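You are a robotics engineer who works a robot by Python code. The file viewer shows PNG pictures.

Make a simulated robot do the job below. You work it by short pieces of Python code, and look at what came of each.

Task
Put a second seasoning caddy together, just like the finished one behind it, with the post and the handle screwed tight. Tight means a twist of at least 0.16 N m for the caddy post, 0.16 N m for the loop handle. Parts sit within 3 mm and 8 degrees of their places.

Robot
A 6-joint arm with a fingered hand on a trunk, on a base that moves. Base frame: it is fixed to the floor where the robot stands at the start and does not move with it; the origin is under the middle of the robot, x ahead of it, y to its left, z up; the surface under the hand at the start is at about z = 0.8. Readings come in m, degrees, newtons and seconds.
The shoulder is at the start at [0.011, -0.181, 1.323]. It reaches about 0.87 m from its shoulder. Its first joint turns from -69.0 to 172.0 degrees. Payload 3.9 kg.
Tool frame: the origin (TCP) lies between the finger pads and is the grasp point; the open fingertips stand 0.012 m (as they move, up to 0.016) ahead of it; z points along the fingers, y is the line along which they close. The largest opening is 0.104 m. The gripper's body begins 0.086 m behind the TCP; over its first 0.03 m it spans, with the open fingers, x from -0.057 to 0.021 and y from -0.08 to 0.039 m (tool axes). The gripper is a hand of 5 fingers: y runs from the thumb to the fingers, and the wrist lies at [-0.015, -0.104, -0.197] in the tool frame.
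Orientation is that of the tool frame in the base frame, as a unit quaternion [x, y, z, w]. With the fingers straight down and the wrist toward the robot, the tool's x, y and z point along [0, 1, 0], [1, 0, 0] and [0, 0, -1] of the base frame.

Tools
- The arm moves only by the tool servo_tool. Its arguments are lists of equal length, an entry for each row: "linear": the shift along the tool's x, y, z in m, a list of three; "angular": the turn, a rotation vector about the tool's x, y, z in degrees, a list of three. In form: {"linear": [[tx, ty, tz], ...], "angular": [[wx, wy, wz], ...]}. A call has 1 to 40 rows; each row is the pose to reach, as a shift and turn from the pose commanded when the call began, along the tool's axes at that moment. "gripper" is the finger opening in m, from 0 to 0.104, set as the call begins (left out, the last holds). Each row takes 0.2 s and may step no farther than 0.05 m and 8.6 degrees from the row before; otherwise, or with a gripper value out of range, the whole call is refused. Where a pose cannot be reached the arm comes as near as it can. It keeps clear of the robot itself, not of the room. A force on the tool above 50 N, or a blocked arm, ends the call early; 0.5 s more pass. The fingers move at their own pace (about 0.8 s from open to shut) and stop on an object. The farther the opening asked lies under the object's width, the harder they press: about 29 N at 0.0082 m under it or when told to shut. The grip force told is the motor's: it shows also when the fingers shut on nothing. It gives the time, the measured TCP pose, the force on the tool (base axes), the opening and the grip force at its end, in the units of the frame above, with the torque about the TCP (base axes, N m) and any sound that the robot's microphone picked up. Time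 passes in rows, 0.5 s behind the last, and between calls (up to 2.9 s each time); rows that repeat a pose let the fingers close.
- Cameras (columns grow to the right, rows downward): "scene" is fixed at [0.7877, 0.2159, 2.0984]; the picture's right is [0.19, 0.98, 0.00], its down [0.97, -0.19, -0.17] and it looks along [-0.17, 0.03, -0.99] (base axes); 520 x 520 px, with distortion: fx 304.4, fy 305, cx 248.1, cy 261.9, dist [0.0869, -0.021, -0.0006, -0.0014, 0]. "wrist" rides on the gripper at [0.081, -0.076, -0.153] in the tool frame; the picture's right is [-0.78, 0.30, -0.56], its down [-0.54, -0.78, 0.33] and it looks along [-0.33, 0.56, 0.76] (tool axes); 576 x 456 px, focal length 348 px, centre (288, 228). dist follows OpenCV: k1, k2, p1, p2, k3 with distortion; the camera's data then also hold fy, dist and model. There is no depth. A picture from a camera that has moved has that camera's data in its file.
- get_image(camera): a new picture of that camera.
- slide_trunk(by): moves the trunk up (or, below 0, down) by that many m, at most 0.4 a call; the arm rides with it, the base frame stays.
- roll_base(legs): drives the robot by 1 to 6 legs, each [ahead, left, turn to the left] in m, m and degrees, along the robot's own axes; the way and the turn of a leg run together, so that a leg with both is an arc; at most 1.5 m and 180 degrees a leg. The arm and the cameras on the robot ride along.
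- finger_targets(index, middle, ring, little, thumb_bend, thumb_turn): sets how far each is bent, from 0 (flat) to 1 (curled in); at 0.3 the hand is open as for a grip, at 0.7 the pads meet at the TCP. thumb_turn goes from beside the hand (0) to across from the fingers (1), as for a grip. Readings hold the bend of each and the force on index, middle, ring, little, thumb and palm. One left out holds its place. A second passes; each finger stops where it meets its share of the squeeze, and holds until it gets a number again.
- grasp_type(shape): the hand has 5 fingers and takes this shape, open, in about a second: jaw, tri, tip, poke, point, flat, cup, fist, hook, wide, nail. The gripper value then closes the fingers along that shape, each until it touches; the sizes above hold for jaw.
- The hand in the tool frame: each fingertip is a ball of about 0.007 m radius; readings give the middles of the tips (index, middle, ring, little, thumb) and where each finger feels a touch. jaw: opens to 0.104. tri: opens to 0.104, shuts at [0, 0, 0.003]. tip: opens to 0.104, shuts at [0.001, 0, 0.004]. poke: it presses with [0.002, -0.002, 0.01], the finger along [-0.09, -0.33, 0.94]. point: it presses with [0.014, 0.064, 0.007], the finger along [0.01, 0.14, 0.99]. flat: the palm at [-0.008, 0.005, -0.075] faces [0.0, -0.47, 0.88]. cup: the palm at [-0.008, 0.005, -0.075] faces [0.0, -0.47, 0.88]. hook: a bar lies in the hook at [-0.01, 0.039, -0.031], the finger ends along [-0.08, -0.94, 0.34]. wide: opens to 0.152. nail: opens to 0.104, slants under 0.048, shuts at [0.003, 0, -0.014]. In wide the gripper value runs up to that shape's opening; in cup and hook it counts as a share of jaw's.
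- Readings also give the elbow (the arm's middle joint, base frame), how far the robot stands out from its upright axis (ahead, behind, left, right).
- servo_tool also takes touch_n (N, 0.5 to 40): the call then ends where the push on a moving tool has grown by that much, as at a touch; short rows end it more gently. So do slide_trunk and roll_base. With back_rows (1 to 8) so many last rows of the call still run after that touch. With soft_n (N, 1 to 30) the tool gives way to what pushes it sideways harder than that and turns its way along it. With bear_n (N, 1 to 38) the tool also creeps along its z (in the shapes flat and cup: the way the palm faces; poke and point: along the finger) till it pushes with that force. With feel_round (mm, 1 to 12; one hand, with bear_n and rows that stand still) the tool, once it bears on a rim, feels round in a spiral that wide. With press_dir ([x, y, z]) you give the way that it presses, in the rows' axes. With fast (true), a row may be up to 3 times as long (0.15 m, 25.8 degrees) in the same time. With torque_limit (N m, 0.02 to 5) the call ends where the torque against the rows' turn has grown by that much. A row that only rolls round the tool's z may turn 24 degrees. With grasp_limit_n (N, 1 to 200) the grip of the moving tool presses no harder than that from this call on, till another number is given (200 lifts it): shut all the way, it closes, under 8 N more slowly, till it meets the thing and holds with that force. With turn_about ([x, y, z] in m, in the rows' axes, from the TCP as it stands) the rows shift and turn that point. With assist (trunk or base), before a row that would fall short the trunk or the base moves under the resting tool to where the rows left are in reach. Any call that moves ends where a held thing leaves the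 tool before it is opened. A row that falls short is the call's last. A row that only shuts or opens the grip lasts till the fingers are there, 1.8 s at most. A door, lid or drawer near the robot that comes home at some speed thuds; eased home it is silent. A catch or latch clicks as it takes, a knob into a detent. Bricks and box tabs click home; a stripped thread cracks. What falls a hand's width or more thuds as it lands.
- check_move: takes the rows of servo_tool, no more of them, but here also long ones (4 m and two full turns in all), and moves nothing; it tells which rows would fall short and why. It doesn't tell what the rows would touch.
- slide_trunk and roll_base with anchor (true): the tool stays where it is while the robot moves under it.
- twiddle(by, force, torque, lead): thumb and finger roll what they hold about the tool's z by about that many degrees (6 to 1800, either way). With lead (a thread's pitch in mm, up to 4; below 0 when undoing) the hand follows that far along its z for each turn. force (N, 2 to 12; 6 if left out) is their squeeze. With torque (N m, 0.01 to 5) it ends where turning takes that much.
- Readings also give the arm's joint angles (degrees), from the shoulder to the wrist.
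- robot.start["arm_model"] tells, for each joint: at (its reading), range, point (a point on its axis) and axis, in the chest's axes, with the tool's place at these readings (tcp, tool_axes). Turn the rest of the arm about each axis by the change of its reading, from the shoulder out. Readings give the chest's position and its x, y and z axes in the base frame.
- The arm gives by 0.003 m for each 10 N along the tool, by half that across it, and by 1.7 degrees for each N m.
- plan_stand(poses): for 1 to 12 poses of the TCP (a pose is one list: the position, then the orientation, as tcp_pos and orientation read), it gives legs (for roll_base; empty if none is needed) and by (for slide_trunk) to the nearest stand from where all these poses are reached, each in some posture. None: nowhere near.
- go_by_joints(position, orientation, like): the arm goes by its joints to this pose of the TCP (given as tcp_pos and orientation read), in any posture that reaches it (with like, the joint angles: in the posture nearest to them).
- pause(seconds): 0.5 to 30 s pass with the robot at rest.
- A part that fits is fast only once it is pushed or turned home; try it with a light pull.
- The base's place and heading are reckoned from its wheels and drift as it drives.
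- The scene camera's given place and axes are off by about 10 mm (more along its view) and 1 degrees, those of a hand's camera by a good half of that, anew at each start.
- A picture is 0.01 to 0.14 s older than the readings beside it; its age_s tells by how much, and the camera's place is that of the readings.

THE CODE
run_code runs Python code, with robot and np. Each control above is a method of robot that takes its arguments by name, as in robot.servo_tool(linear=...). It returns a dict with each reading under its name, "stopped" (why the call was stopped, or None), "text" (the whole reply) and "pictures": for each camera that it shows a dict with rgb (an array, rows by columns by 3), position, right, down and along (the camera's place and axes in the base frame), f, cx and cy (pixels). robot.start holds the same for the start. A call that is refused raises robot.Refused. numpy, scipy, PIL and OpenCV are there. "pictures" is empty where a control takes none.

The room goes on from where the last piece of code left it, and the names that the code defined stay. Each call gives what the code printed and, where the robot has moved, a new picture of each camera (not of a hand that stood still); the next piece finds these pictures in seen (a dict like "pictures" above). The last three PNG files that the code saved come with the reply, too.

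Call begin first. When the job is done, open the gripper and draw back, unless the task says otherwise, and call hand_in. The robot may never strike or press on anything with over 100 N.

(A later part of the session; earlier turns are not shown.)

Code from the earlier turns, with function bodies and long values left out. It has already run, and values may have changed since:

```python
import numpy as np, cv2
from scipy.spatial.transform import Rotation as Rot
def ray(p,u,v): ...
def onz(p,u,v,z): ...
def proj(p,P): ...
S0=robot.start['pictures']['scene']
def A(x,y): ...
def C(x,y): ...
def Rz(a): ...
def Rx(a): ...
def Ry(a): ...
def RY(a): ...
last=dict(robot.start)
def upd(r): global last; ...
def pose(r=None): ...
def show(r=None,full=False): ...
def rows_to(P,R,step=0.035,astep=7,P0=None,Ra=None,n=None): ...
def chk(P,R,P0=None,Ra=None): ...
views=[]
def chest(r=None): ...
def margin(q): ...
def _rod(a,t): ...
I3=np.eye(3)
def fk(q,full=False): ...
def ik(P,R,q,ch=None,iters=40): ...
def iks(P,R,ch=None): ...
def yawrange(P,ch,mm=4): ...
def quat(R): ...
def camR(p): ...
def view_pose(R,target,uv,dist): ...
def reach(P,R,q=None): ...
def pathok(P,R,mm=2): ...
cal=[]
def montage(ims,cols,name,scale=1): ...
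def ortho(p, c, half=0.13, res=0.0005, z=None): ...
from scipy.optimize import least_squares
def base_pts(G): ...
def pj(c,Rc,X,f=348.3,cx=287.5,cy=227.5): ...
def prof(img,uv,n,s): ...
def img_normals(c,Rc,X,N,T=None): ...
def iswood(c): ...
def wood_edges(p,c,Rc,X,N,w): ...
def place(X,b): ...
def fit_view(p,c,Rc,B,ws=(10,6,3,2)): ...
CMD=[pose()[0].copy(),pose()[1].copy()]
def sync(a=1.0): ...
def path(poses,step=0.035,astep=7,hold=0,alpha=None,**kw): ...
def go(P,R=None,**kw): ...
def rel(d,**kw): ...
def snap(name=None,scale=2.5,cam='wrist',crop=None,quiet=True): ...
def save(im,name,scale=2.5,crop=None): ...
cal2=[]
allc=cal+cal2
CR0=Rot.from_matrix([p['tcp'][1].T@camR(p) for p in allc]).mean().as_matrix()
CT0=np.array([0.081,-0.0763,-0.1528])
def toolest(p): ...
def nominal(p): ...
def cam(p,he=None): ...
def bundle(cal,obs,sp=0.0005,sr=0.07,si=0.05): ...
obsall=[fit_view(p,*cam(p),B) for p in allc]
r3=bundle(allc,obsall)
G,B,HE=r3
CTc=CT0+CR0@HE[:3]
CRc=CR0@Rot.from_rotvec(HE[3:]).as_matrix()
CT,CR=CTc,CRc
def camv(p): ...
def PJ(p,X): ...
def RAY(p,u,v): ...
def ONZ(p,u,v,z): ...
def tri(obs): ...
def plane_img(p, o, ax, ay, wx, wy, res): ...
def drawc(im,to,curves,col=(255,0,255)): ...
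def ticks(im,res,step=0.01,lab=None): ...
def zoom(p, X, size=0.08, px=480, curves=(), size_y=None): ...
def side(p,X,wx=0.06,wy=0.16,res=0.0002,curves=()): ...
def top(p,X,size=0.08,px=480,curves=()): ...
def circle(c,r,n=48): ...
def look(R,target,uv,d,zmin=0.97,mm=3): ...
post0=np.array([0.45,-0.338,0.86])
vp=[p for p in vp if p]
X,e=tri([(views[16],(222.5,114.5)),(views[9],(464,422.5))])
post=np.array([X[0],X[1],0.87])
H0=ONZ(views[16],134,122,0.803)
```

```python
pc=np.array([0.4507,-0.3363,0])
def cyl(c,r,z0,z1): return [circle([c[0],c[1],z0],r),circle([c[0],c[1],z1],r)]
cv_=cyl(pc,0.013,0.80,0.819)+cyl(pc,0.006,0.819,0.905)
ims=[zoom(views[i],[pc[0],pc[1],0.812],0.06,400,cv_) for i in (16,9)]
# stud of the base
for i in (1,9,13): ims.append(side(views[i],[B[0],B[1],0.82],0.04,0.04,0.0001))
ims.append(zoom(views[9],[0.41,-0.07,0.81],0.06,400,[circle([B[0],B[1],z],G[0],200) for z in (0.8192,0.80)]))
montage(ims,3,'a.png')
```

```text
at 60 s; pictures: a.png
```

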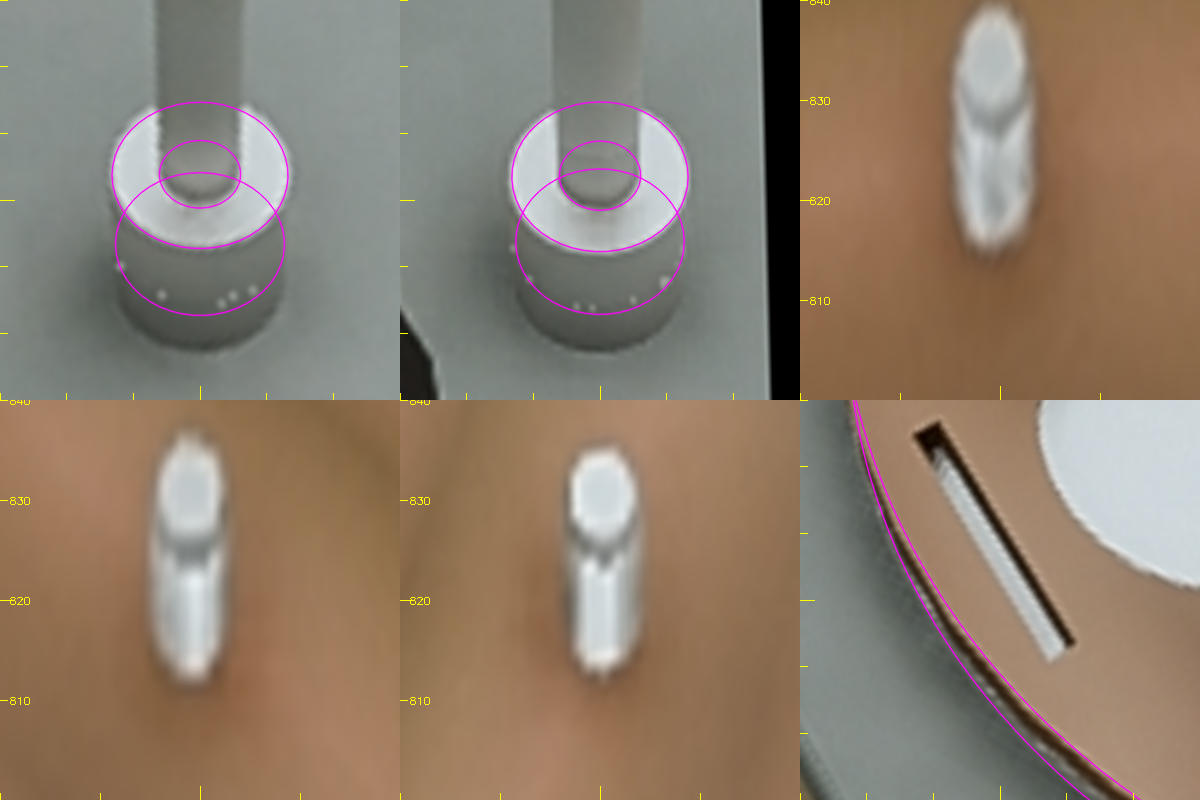

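```python
vs=[views[i] for i in (16,1,9,0)]
c=[0.405,-0.41,0.79]
ims=[top(p,c,0.08,300) for p in vs]
c=[0.631,-0.205,0.795]
ims+=[top(views[i],c,0.08,300) for i in (5,6,7,15)]
c=[0.745,0.09,0.795]
ims+=[top(views[i],c,0.22,300) for i in (2,4,9,10)]
montage(ims,4,'a.png')
```

```text
at 60 s; pictures: a.png
```

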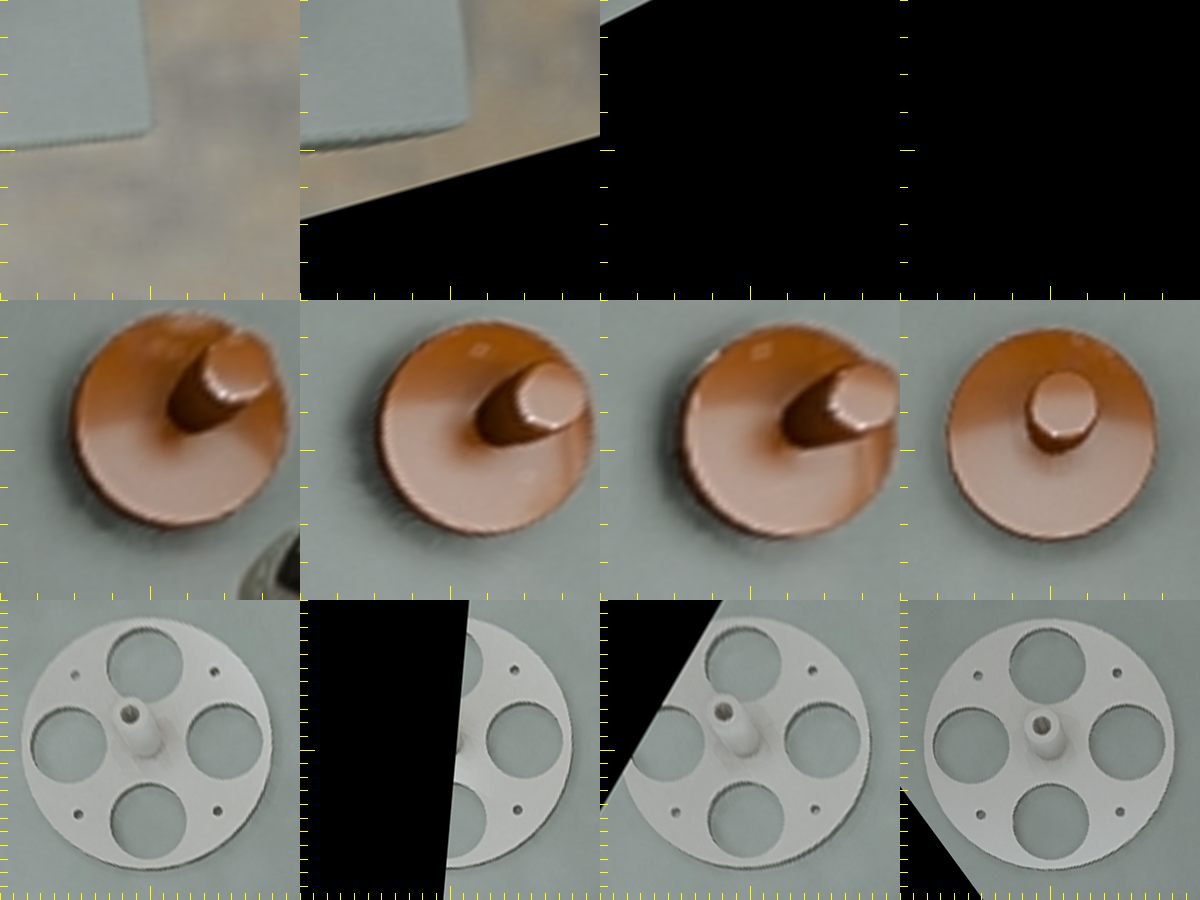

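```python
S1=seen['scene']
a=S0['rgb'][30:250,80:290]; b=S1['rgb'][30:250,80:290]
montage([a,b],2,'a.png',3.5)
p=views[15]; save(p['rgb'],'b.png',4,(0,300,260,456))
```

```text
at 60 s; pictures: a.png, b.png
```

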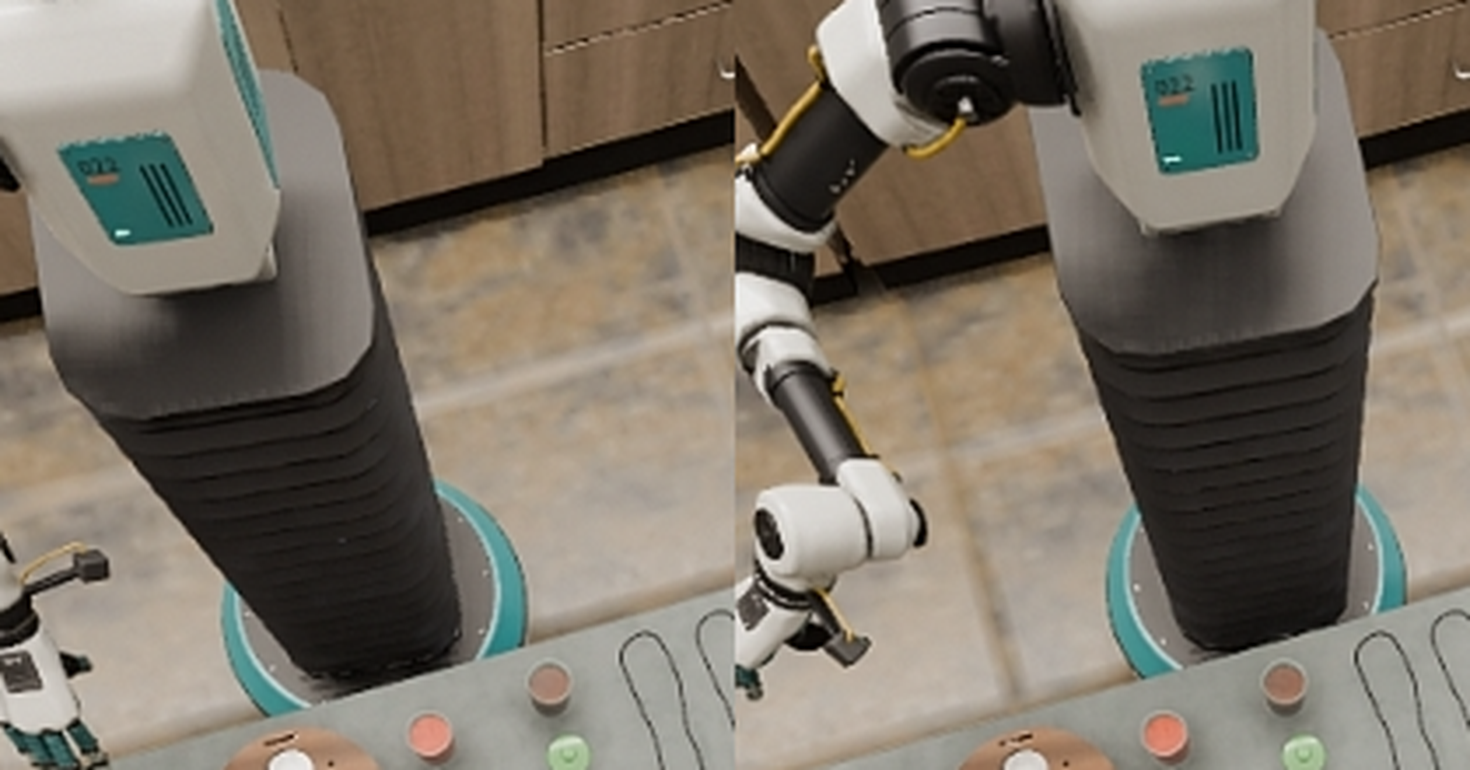

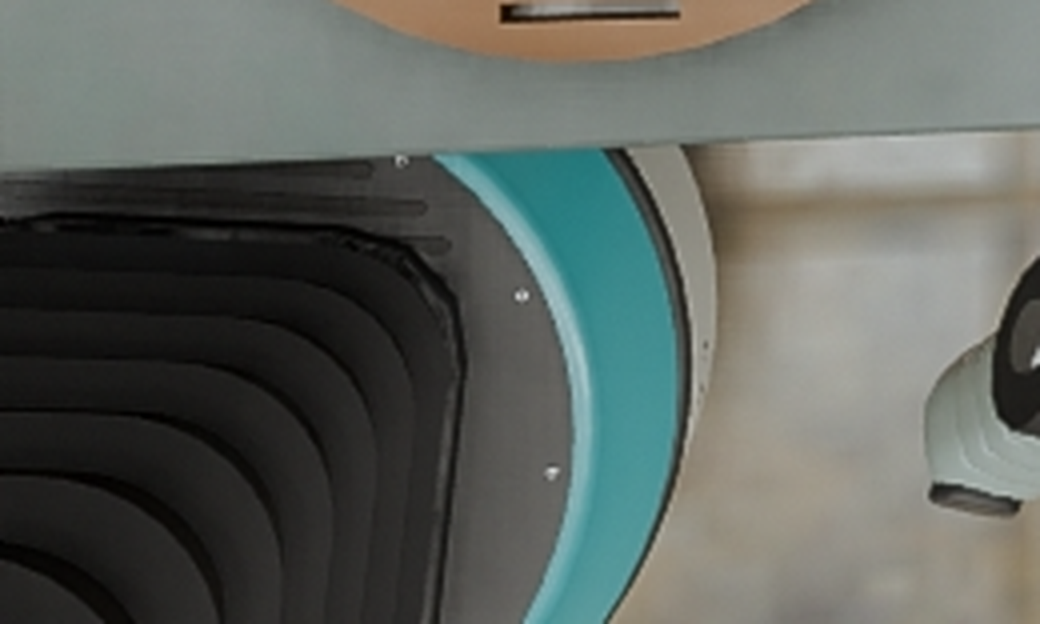

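```python
SP=[((0.5081,-0.0547,0.8192),A(577,378)),((0.4507,-0.3363,0.819),A(150,365)),((0.7495,0.091,0.796),A(837,675)),((0.635,-0.205,0.80),A(387,592)),((0.4507,-0.3363,0.918),A(74,339))]
def scam(x):
    p=dict(S0); R=Rot.from_rotvec(x[3:]).as_matrix()
    p['position']=S0['position']+x[:3]; p['right']=R@S0['right'];p['down']=R@S0['down'];p['along']=R@S0['along']; p['cx']=S0['cx']-0.5;p['cy']=S0['cy']-0.5; return p
s=least_squares(lambda x:np.r_[np.concatenate([(proj(scam(x),P)[0]-uv)/0.3 for P,uv in SP]),x[:3]/0.012,x[3:]/0.02],np.zeros(6),x_scale=0.01)
SC=scam(s.x); print(s.x,s.fun[:10]*0.3)
for n,(uv,z) in dict(handle=(A(150,483),.80),rjar=(A(797,240),.85),rlid=(A(842,400),.8),bjar=(A(1002,152),.85),glid=(A(1035,275),.8),wjar=(A(1102,362),.85),wlid=(A(1168,743),.8),model=(A(368,890),.819),rack=(C(640,350),.82),rackL=(C(497,317),.82),rackR=(C(750,281),.82),c0=(A(50,335),.79),c1=(A(220,1148),.79),c2=(C(978,62),.79),lamp=(C(275,830),.95),crate=(C(145,795),.85)).items():
    print(n,onz(SC,*uv,z))
def Q(x,y): return 80+x/3.5-0.5,30+y/3.5-0.5
for z in (0.95,1.0,1.05,1.1):
    print(z,[onz(SC,*Q(*uv),z)[:2].round(3) for uv in ((130,420),(340,382),(372,335),(50,355))],[onz(SC,*Q(uv[0]-735,uv[1]),z)[:2].round(3) for uv in ((1130,355),(1345,320),(1378,270),(1062,285))])
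print([ONZ(views[15],*uv,0.79) for uv in ((0,343),(260,332))])
```

```text
[-0.0038  0.0034  0.0079  0.0225 -0.0038  0.0085] [-0.4952 -0.6333  0.0143  0.0915  0.1378  0.2749  0.0455  0.3554  0.2705 -0.1022]
handle [ 0.5285 -0.3528  0.8   ]
rjar [0.4477 0.1169 0.85  ]
rlid [0.5567 0.1257 0.8   ]
bjar [0.4099 0.2699 0.85  ]
glid [0.4907 0.2791 0.8   ]
wjar [0.5715 0.3117 0.85  ]
wlid [0.837  0.3106 0.8   ]
model [ 0.8287 -0.2325  0.819 ]
rack [0.4442 0.8936 0.82  ]
rackL [0.3916 0.7782 0.82  ]
rackR [0.4006 1.0028 0.82  ]
c0 [ 0.4094 -0.4128  0.79  ]
c1 [ 0.972  -0.3513  0.79  ]
c2 [0.2275 1.2735 0.79  ]
lamp [0.7943 0.4621 0.95  ]
crate [0.7483 0.3842 0.85  ]
0.95 [array([ 0.056, -0.146]), array([0.045, 0.092]), array([-0.007,  0.138]), array([-0.035, -0.222])] [array([0.022, 0.16 ]), array([0.019, 0.415]), array([-0.036,  0.465]), array([-0.076,  0.096])]
1.0 [array([ 0.087, -0.131]), array([0.077, 0.098]), array([0.027, 0.141]), array([ 0.001, -0.203])] [array([0.055, 0.162]), array([0.052, 0.406]), array([-0.001,  0.454]), array([-0.039,  0.102])]
1.05 [array([ 0.118, -0.115]), array([0.109, 0.103]), array([0.062, 0.145]), array([ 0.036, -0.184])] [array([0.088, 0.165]), array([0.085, 0.398]), array([0.035, 0.444]), array([-0.002,  0.107])]
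1.1 [array([ 0.15 , -0.099]), array([0.141, 0.109]), array([0.096, 0.148]), array([ 0.072, -0.165])] [array([0.121, 0.167]), array([0.118, 0.389]), array([0.07 , 0.433]), array([0.036, 0.112])]
[array([0.3566, 0.0738, 0.79  ]), array([ 0.3825, -0.1758,  0.79  ])]
at 60 s; pictures: none, as the robot has not moved
```

```python
print(pathok(np.array([0.47,-0.05,1.06]),RY(0)))
go([0.47,-0.05,1.06],RY(0),hold=1)
def roll(x,y,h=0):
    bx,by,bh=last['robot x, y, heading']; d=Rz(-bh)@[x-bx,y-by,0]
    r=upd(robot.roll_base(legs=[[float(d[0]),float(d[1]),float(h-bh)]])); sync(1)
    print('base',r['robot x, y, heading'],r['stopped'],[l for l in r['text'].split('\n') if 'ound' in l or 'bump' in l]); return r
roll(0.15,0.08); show()
Mc=np.array([0.829,-0.2325,0.86])
vm=[]
for R,uv,d,zm in [(RY(0),(170,140),0.33,0.97),(RY(-35),(170,140),0.30,0.97),(RY(-60),(170,140),0.30,0.97),(RY(25),(170,140),0.30,0.98),(RY(0)@Rx(-20),(170,140),0.33,0.94),(RY(-35)@Rx(-20),(170,140),0.33,0.94)]:
    P=view_pose(R,Mc,uv,d); print(P,reach(P,R)[0], P+R@[-0.02,0.06,0], P+R@CT)
```

```text
21.708127101667287
base [0.1519, 0.0802, 0.1] None []
t 66.3 P [ 0.621  -0.247   1.0595] rpy [ 0.2 -0.2  0.6] F [-0.7, -0.6, 0.0] M [0.02, 0.04, -0.03] w 0.1037 g 0.1 stop None
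[ 0.7105 -0.3323  0.9741] 42.97793055176524 [ 0.7705 -0.3523  0.9741] [ 0.633  -0.254   1.1246]
[ 0.6904 -0.2549  0.9501] 30.845353090093504 [ 0.7281 -0.3057  0.9501] [ 0.6718 -0.1463  1.1006]
[ 0.6939 -0.1942  0.9501] 17.55957219000897 [ 0.7066 -0.2562  0.9501] [ 0.723  -0.088   1.1006]
[ 0.7791 -0.3637  0.9501] -1 [ 0.8419 -0.3565  0.9501] [ 0.6758 -0.3255  1.1006]
[ 0.6786 -0.3323  0.9267] 51.48813363444741 [ 0.735  -0.3523  0.9472] [ 0.5543 -0.254   1.0416]
[ 0.6486 -0.228   0.9267] 22.325756931627797 [ 0.6833 -0.2767  0.9472] [ 0.5917 -0.0925  1.0416]
at 66 s; pictures: scene, wrist
```

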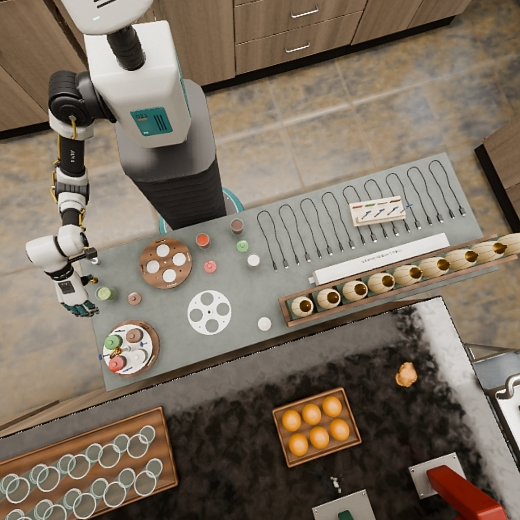

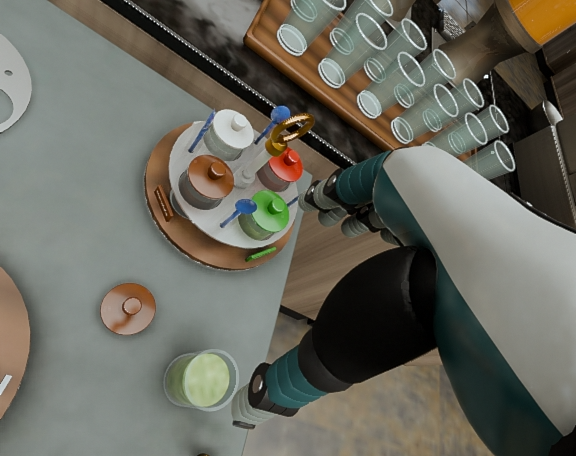

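```python
vm=[snap()]
for R,uv,d,zm in [(RY(-60),(170,140),0.31,0.97),(RY(-45)@Rx(-25),(170,140),0.33,0.94),(RY(0)@Rx(-22),(170,140),0.35,0.94)]:
    p=look(R,Mc,uv,d,zm)
    if p: vm.append(p)
go([0.62,-0.25,1.06],RY(0))
montage([zoom(p,Mc+[0,0,0.02],0.26,740) for p in vm],2,'a.png'); print([p['i'] for p in vm])
```

```text
[sync] stopped: None dev 0.0685 23.9
[17, 18, 19, 20]
at 77 s; pictures: scene, wrist, a.png
```

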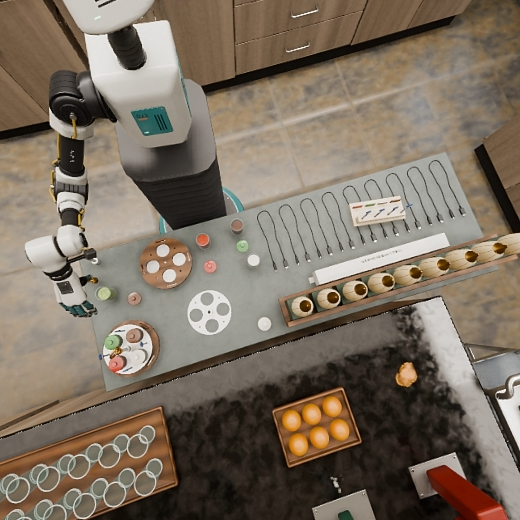

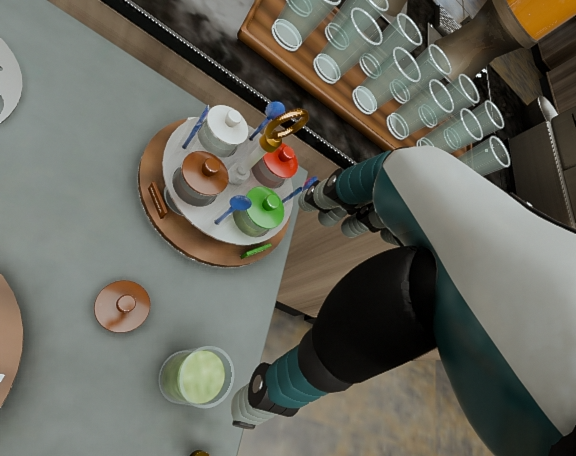

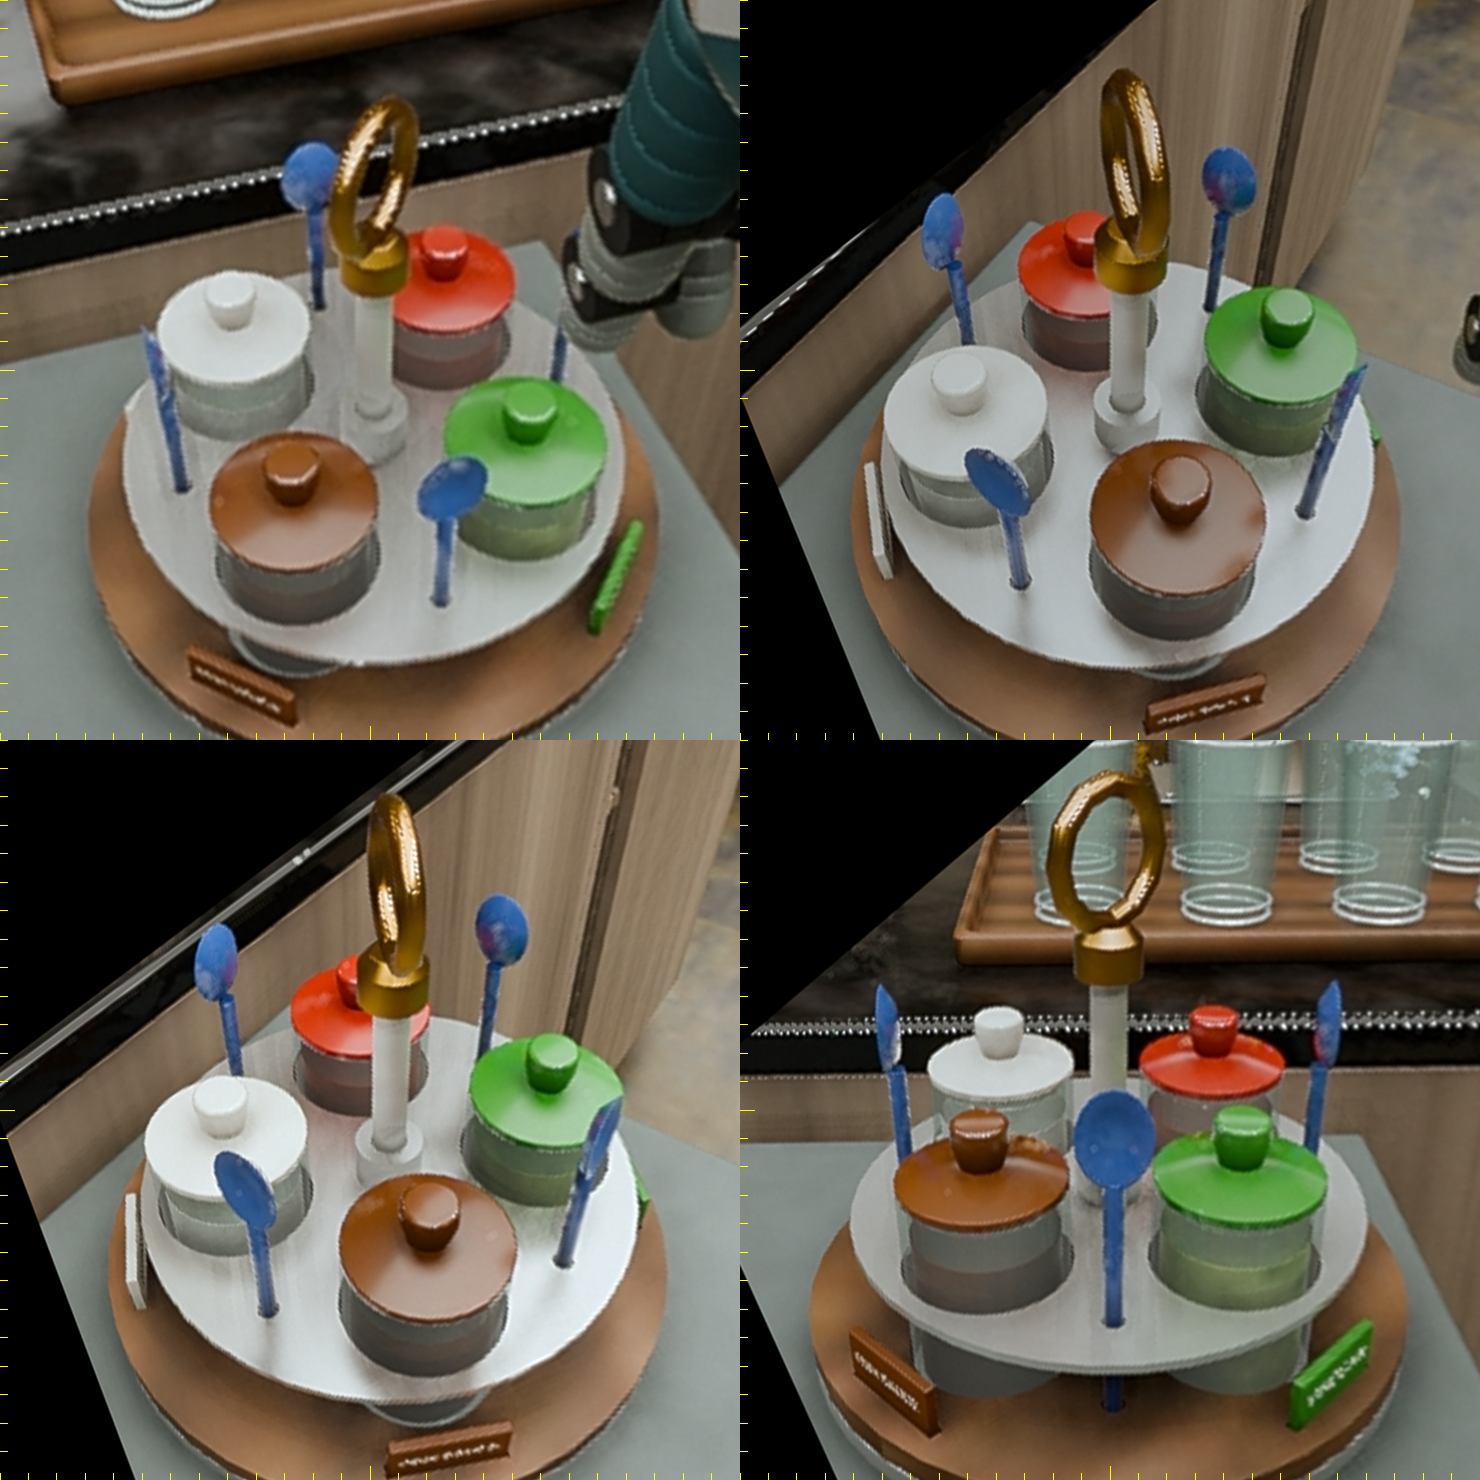

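```python
ims=[top(views[i],[0.829,-0.2325,0.8192],0.26,480,[circle([0.829,-0.2325,0.8192],0.108)]) for i in (17,18,19,20)]+[top(views[i],[B[0],B[1],0.8192],0.26,480) for i in (15,10)]
ims=[np.clip((im.astype(float)-40)*1.7,0,255).astype(np.uint8) for im in ims]
montage(ims,3,'a.png')
```

```text
at 77 s; pictures: a.png
```

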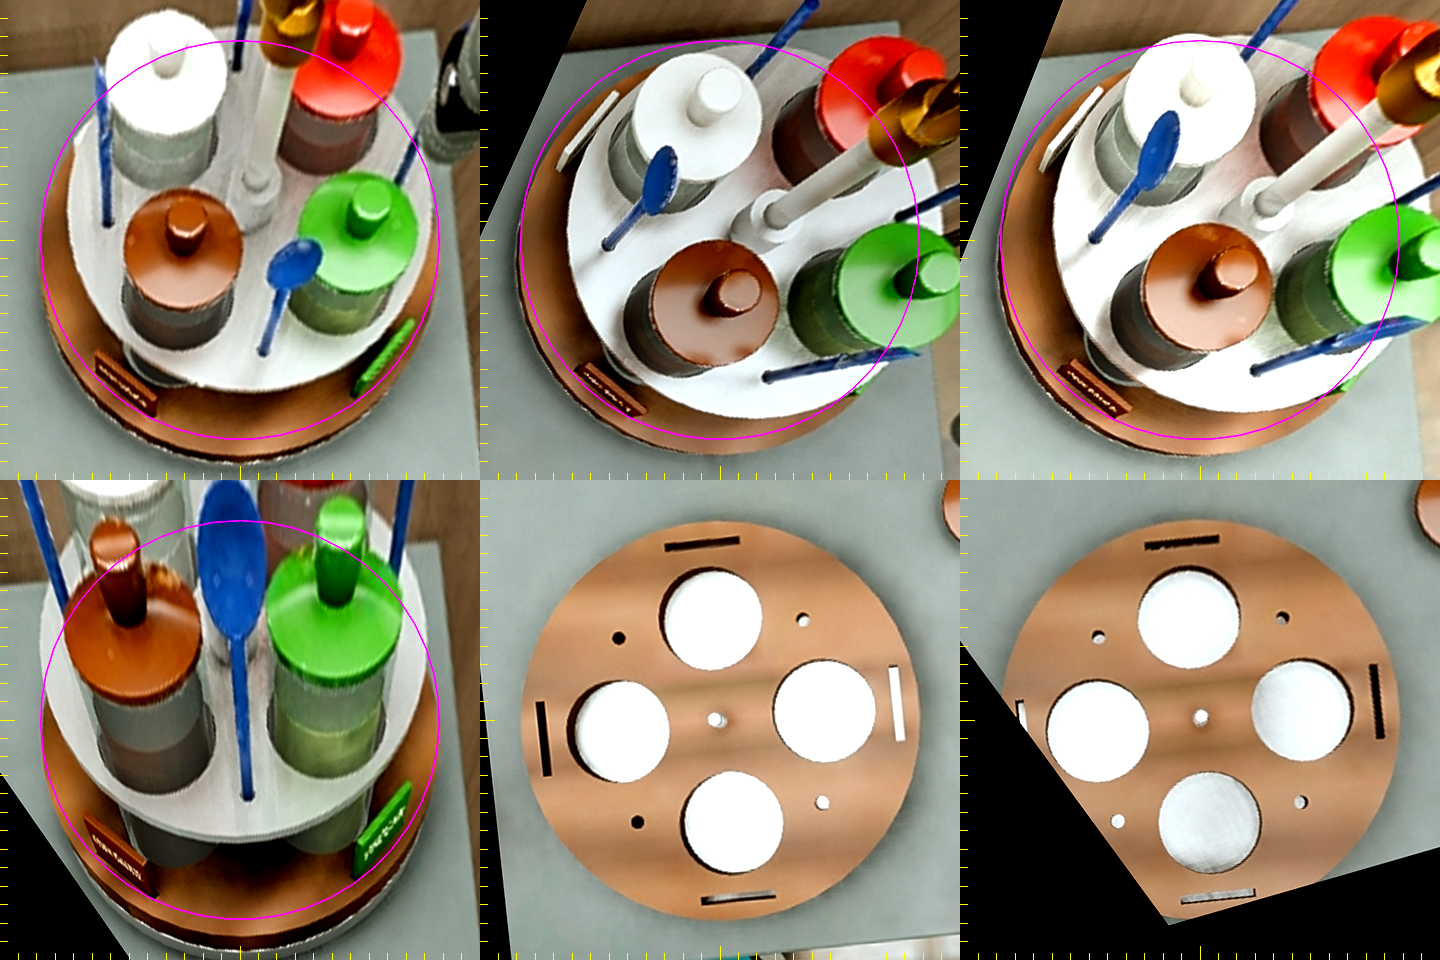

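```python
def ring(p,c,r0=0.085,r1=0.112,z=0.8192,a0=0):
    a=np.radians(np.arange(0,360,0.25)+a0); r=np.linspace(r1,r0,60)
    X=np.stack([c[0]+r[:,None]*np.cos(a),c[1]+r[:,None]*np.sin(a),np.full((60,len(a)),z)],-1)
    uv=PJ(p,X.reshape(-1,3)).reshape(60,-1,2).astype(np.float32)
    return cv2.remap(p['rgb'],uv[...,0],uv[...,1],cv2.INTER_CUBIC)
rows=[ring(views[i],B,a0=5.85) for i in (15,10,1,13)]+[ring(views[i],[0.8215,-0.232],a0=50.85) for i in (0,17,18,19,20)]
def enh(im):
    f=im.astype(float); m=iswood(f*1.3); med=np.median(f[m],0); return np.clip((f/med-1)*2.5*med*0.9+[170,120,80],0,255).astype(np.uint8)
montage([enh(r) for r in rows],1,'a.png')
```

```text
at 77 s; pictures: a.png
```

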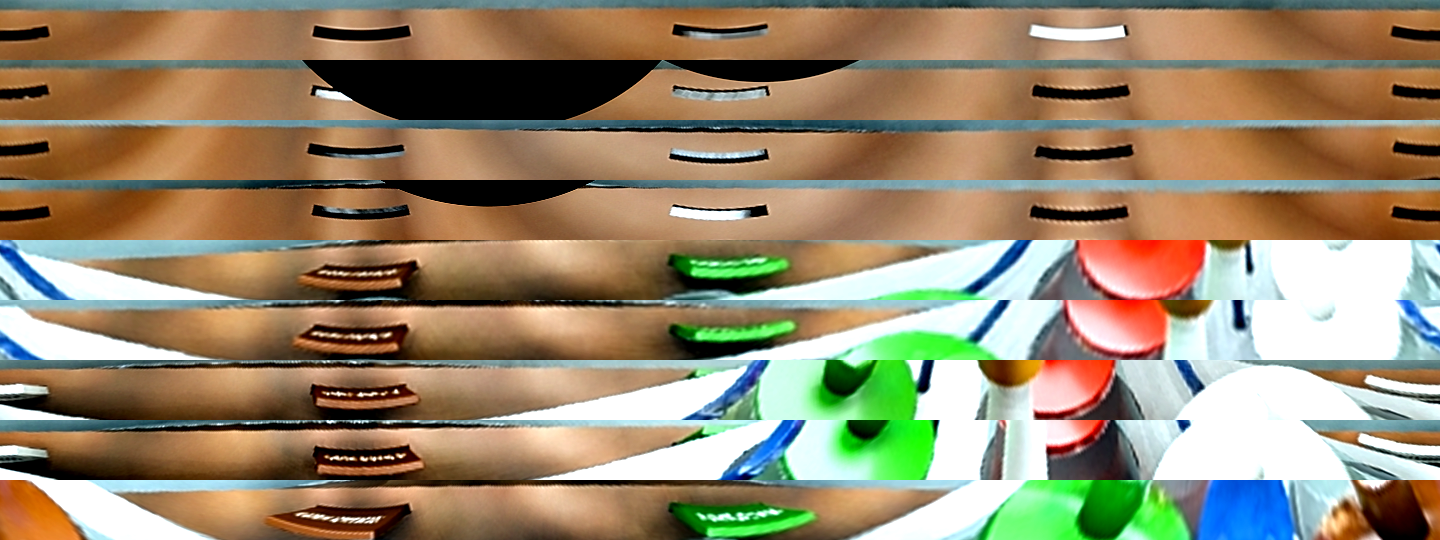

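```python
Mx=np.array([0.8215,-0.2315,0.0])
def mp(r,a,z): return Mx+[r*np.cos(np.radians(a)),r*np.sin(np.radians(a)),z]
ims=[]
for X in (mp(0,0,0.92),mp(0.071,185.85,0.89),mp(0.056,140.85,0.87)):
    for i in (19,20): ims.append(side(views[i],X,0.06,0.2,0.00025))
montage(ims,6,'a.png')
```

```text
at 77 s; pictures: a.png
```

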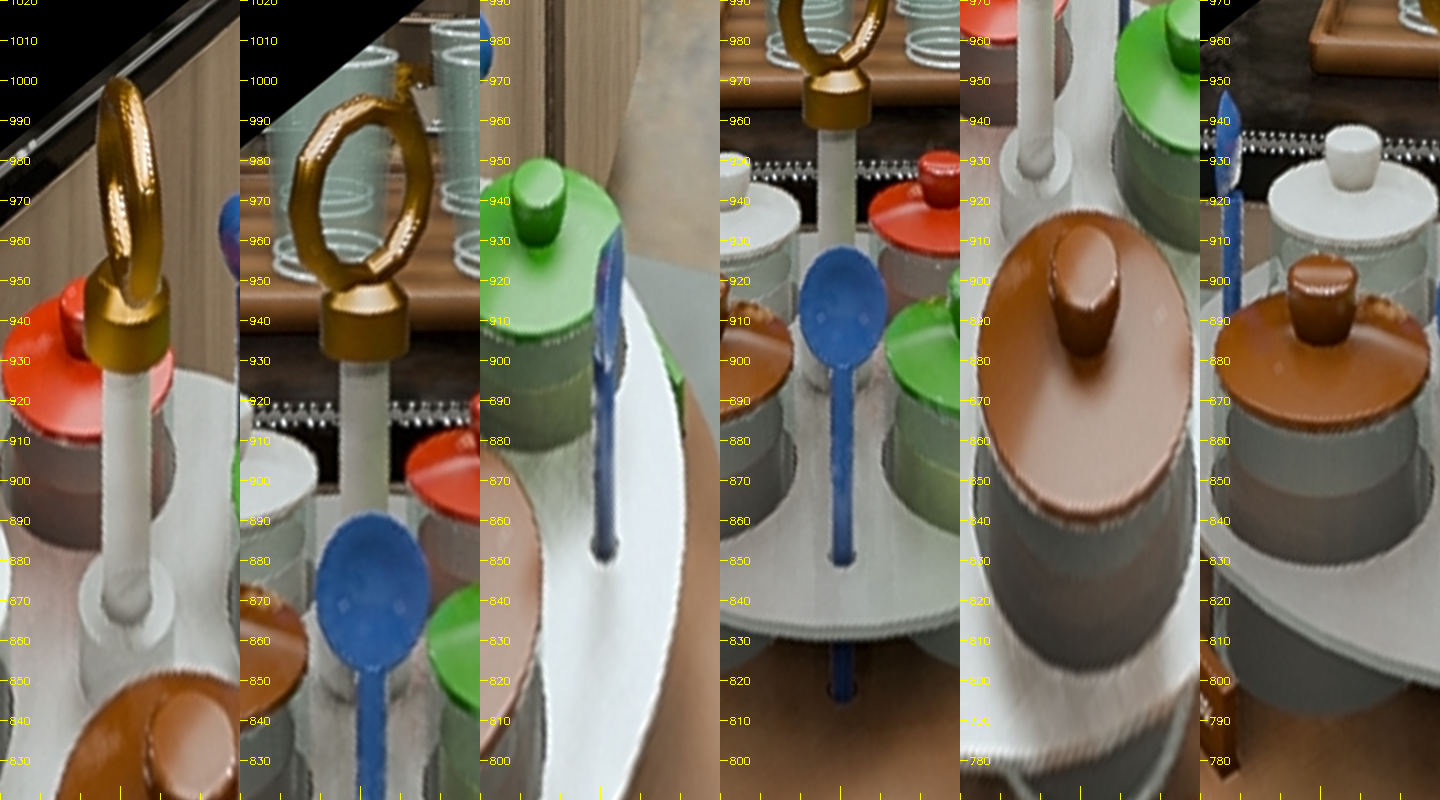

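```python
roll(-0.02,0.28)
def grip(w,n=1,**kw):
    r=upd(robot.servo_tool(linear=[[0,0,0]]*n,angular=[[0,0,0]]*n,gripper=w,**kw)); return r
ims=[]
for sh in ('tip','nail','tri'):
    upd(robot.grasp_type(shape=sh))
    for w in (0.05,0.02,0.0):
        r=grip(w); print(sh,w,r['gripper_width'],r['grip_force'],r['bend'],r['fingertips'])
        if w<0.05: ims.append(snap()['rgb'][100:456,170:526])
grip(0.05)
montage(ims,3,'a.png',1.2)
```

```text
base [-0.0245, 0.2776, 0.8] None []
tip 0.05 0.0506 0.1 [0.5, 0.93, 0.95, 0.96, 0.5, 1.0] [[-0.0001, 0.0322, 0.0047], [-0.0096, -0.0026, -0.0468], [-0.0248, -0.0069, -0.0548], [-0.0364, -0.0083, -0.0618], [0.0009, -0.0328, 0.0026]]
tip 0.02 0.0161 0.1 [0.63, 0.93, 0.95, 0.96, 0.63, 1.0] [[0.0016, 0.0159, 0.0043], [-0.0096, -0.0026, -0.0468], [-0.0248, -0.0069, -0.0548], [-0.0364, -0.0083, -0.0618], [-0.0004, -0.0154, 0.0027]]
tip 0.0 0.0001 29.1 [0.71, 0.94, 0.96, 0.97, 0.7, 1.0] [[0.0021, 0.0003, 0.0029], [-0.0092, -0.0041, -0.0489], [-0.0252, -0.007, -0.0572], [-0.0358, -0.0085, -0.0623], [-0.0013, -0.0083, 0.0026]]
nail 0.05 0.0508 0.0 [0.58, 0.93, 0.95, 0.96, 0.38, 1.0] [[-0.0001, 0.0316, -0.0116], [-0.0097, -0.0039, -0.0467], [-0.0248, -0.0072, -0.055], [-0.0371, -0.0081, -0.0614], [0.0006, -0.0327, -0.0131]]
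nail 0.02 0.0197 0.2 [0.72, 0.93, 0.95, 0.96, 0.5, 1.0] [[0.0038, 0.0171, -0.0133], [-0.0097, -0.0039, -0.0467], [-0.0256, -0.0073, -0.0561], [-0.0364, -0.0086, -0.0615], [0.0026, -0.018, -0.0152]]
nail 0.0 0.0002 25.7 [0.76, 0.93, 0.95, 0.96, 0.5, 1.0] [[0.0044, 0.0045, -0.0142], [-0.0097, -0.0039, -0.0467], [-0.0256, -0.0073, -0.0561], [-0.0364, -0.0086, -0.0615], [0.0032, -0.0069, -0.0151]]
tri 0.05 0.0496 0.0 [0.51, 0.51, 0.95, 0.96, 0.51, 1.0] [[0.0092, 0.0314, 0.0032], [-0.0092, 0.0321, 0.0038], [-0.025, -0.0076, -0.0546], [-0.0366, -0.0085, -0.0621], [0.0001, -0.0326, 0.0025]]
tri 0.02 0.02 0.1 [0.63, 0.63, 0.95, 0.96, 0.62, 1.0] [[0.0087, 0.017, 0.0039], [-0.0095, 0.0165, 0.0031], [-0.025, -0.0076, -0.0546], [-0.0366, -0.0085, -0.0621], [0.0003, -0.0177, 0.0032]]
tri 0.0 0.0 28.9 [0.7, 0.71, 0.96, 0.97, 0.7, 1.0] [[0.0084, 0.0041, 0.0038], [-0.0095, 0.0039, 0.003], [-0.0247, -0.0067, -0.0579], [-0.0368, -0.0075, -0.0628], [-0.0004, -0.0014, 0.0021]]
at 97 s; pictures: scene, wrist, a.png
```

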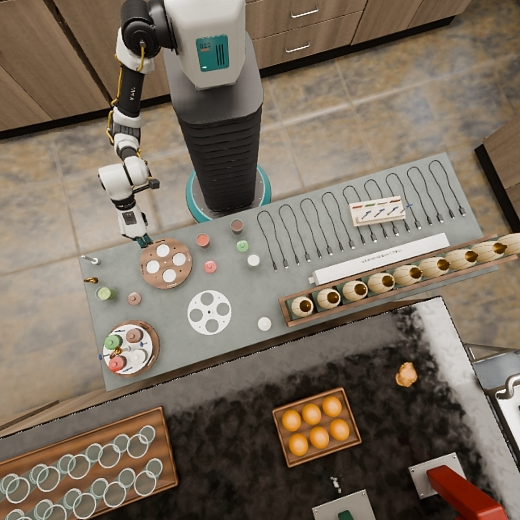

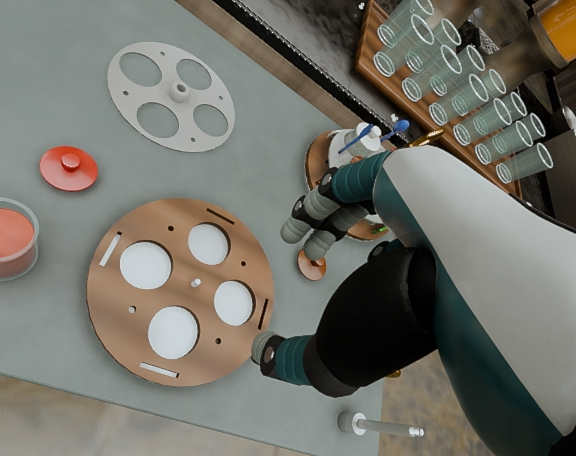

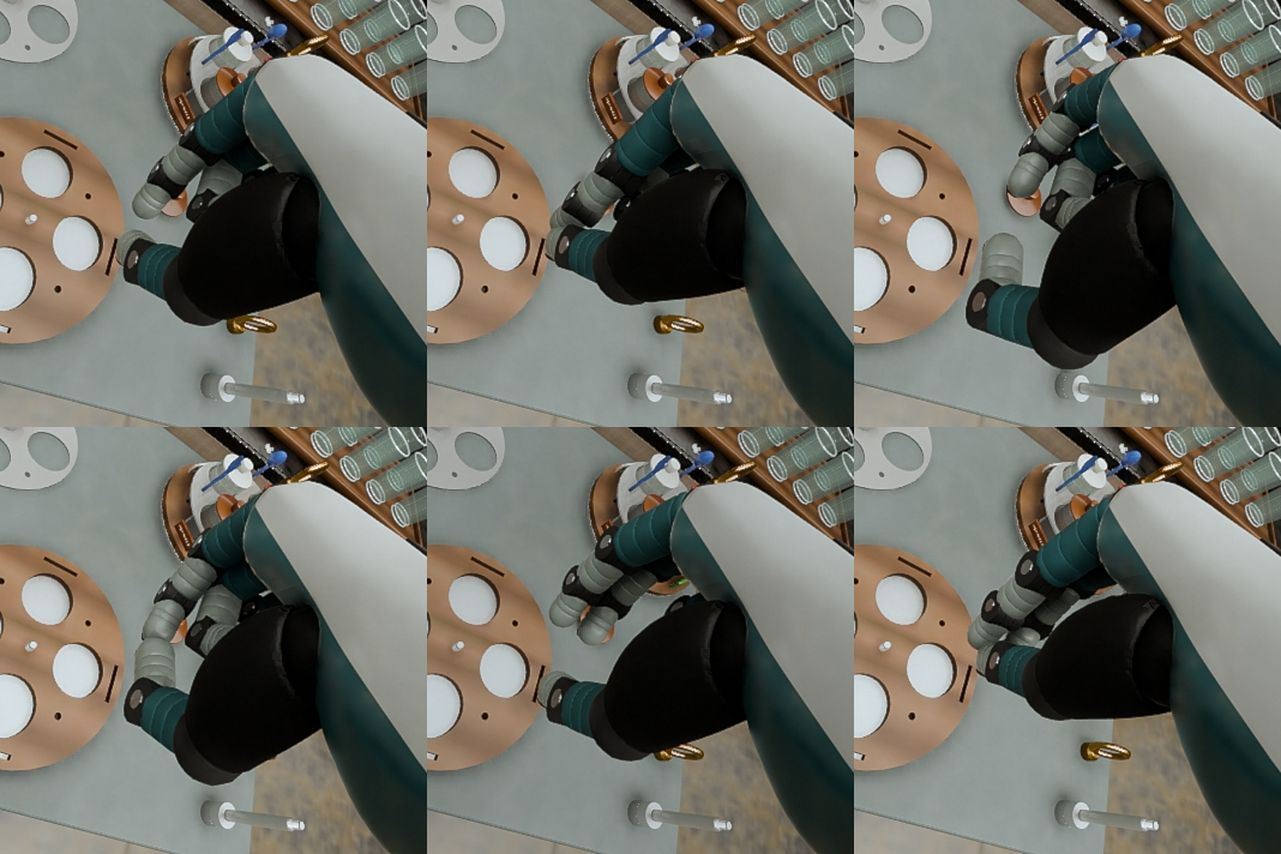

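```python
def locB(ps,B0=None,ws=(14,8,4,2,2),fixz=False,mask=None,verbose=True):
    if isinstance(ps,dict): ps=[ps]
    b=np.array(B if B0 is None else B0,float); Xl,Nl,K=base_pts(G); cams=[camv(p) for p in ps]
    for w in ws:
        data=[]
        for p,(c,Rc) in zip(ps,cams):
            e,n,ok=wood_edges(p,c,Rc,place(Xl,b),Nl@Rz(b[3]).T,w)
            if w>4: ok&=K<2
            if w<=2: ok&=K>0
            if mask is not None: ok&=mask(Xl,K)
            data.append((c,Rc,e,n,ok))
        def res(x): return np.concatenate([((pj(c,Rc,place(Xl[ok],x))-e[ok])*n[ok]).sum(1) for c,Rc,e,n,ok in data])
        s=least_squares(lambda x:np.r_[res(x),(x[2]-0.8192)/(1e-5 if fixz or w>4 else 0.01)],b,loss='cauchy',f_scale=0.4 if w<4 else 2,x_scale=[.001,.001,.001,.5]); b=s.x
    r=np.abs(res(b))
    if verbose: print('locB',b,'n',len(r),'inl',(r<0.6).sum(),'med %.2f'%np.median(r))
    return b
upd(robot.grasp_type(shape='tip')); grip(0.03)
p=snap(); B=locB(p)
go([0.46,-0.06,1.06],RY(0))
roll(-0.08,1.2); show()
p=snap('a.png',2)
```

```text
locB [ 0.5098 -0.0521  0.8195  6.0878] n 281 inl 276 med 0.14
base [-0.0827, 1.1958, 0.5] None []
t 106.2 P [0.4049 0.8556 1.0575] rpy [ 0.4 -0.1 -0.2] F [-0.7, 0.6, 0.4] M [0.03, 0.0, 0.01] w 0.0256 g 0.1 stop None
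at 106 s; pictures: scene, wrist, a.png
```

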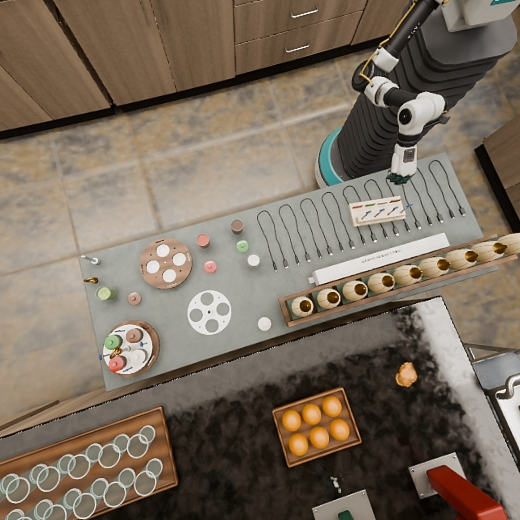

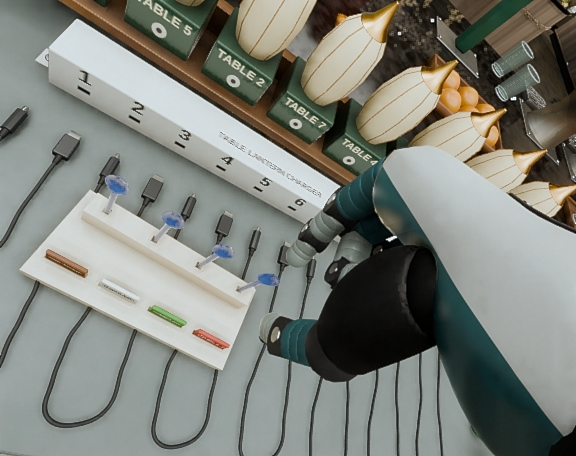

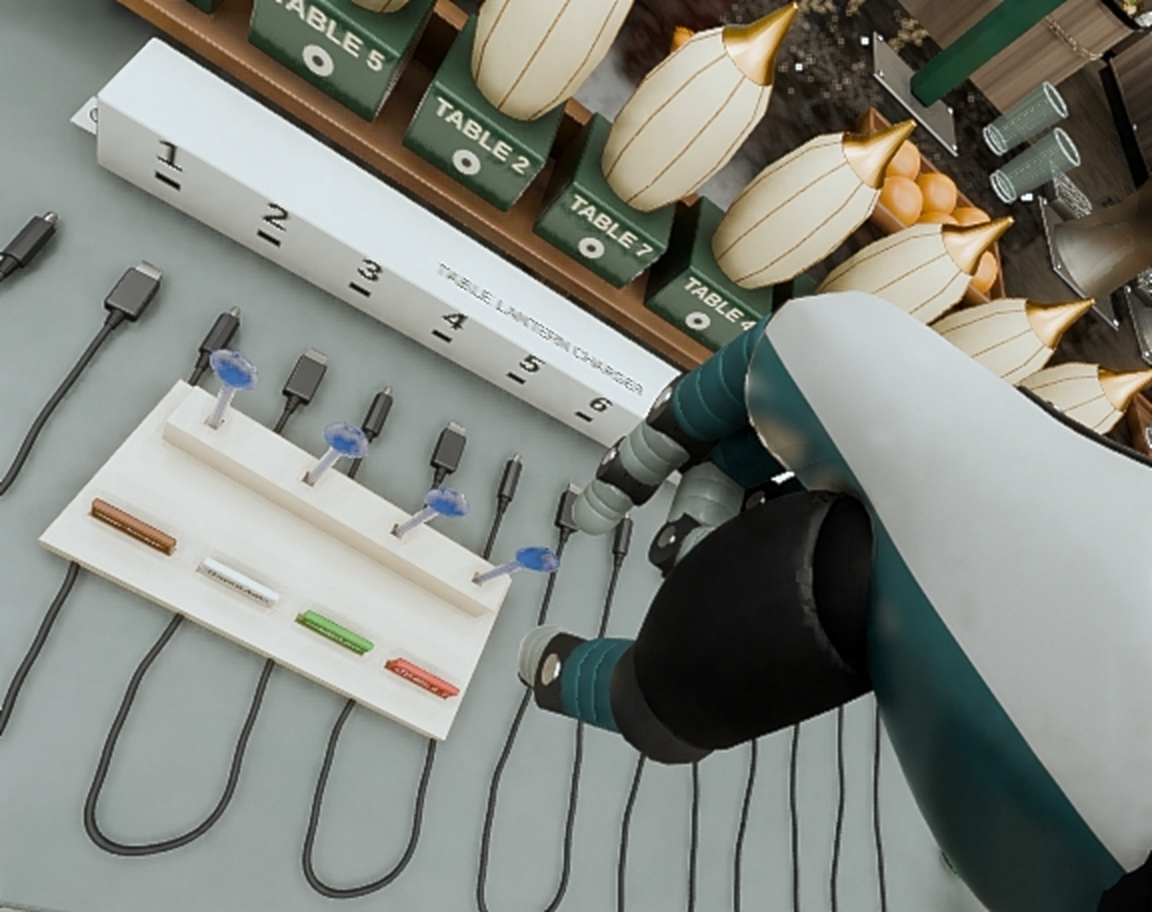

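```python
def rows(poses,step=0.05,astep=10):
    P0,Ra=CMD; L=[];Aa=[]; Pp,Rp=P0,Ra
    for P,R in poses:
        P=np.array(P,float); R=Rp if R is None else R
        w=Rot.from_matrix(Rp.T@R).as_rotvec()
        n=max(1,int(np.ceil(np.linalg.norm(P-Pp)/step-1e-6)),int(np.ceil(np.degrees(np.linalg.norm(w))/astep-1e-6)))
        for i in range(1,n+1):
            L.append((Ra.T@(Pp+(P-Pp)*i/n-P0)).tolist()); Aa.append(Rot.from_matrix(Ra.T@Rp@Rot.from_rotvec(w*i/n).as_matrix()).as_rotvec(degrees=True).tolist())
        Pp,Rp=P,R
    return L,Aa
def check(poses,verbose=True):
    L,Aa=rows(poses); t=robot.check_move(linear=L,angular=Aa)['text']; ok='fall short' not in t.split('\n')[0] or t.startswith('no')
    if verbose and not ok: print('CHECK',t.split('\n')[0])
    return ok
def look(R,target,uv,d,zmin=0.97,mm=3):
    P=view_pose(R,target,uv,d)
    while P[2]<zmin: d+=0.005; P=view_pose(R,target,uv,d)
    if not check([(P,R)]): print('skip',P); return None
    go(P,R,hold=3); upd(robot.pause(seconds=0.5)); return snap()
print(robot.check_move(linear=[[0,0,-0.01]],angular=[[0,0,0]])['text'])
vr=[p]
Kc=ONZ(p,135,280,0.82); print(Kc)
for R,uv,d,zm in [(RY(-40),(150,230),0.30,0.97),(RY(45),(150,230),0.30,0.97),(RY(0),(170,150),0.30,0.97),(RY(0)@Rx(-15),(160,190),0.27,0.90)]:
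    P=view_pose(R,Kc,uv,d); print(P,reach(P,R)[0])
for R,uv,d,zm in [(RY(-40),(150,230),0.30,0.97),(RY(45),(150,230),0.30,0.97),(RY(0),(170,150),0.30,0.97)]:
    q=look(R,Kc,uv,d,zm)
    if q: vr.append(q)
print([q['i'] for q in vr])
montage([top(q,[Kc[0],Kc[1],0.81],0.26,700) for q in vr],2,'a.png')
```

```text
every row is in reach
fingertips at the last pose, as now bent (base frame): [[0.426, 0.857, 1.066], [0.401, 0.849, 1.117], [0.398, 0.832, 1.125], [0.397, 0.821, 1.131], [0.382, 0.856, 1.067]]
[0.438  0.9109 0.82  ]
[0.36   0.8823 0.9449] 28.777048291569017
[0.4597 0.8307 0.9449] 33.26061481795209
[0.3425 0.8172 0.9141] 34.037587439595725
[0.3632 0.8284 0.8878] 39.31951849265565
[28, 29, 30, 31]
at 116 s; pictures: scene, wrist, a.png
```

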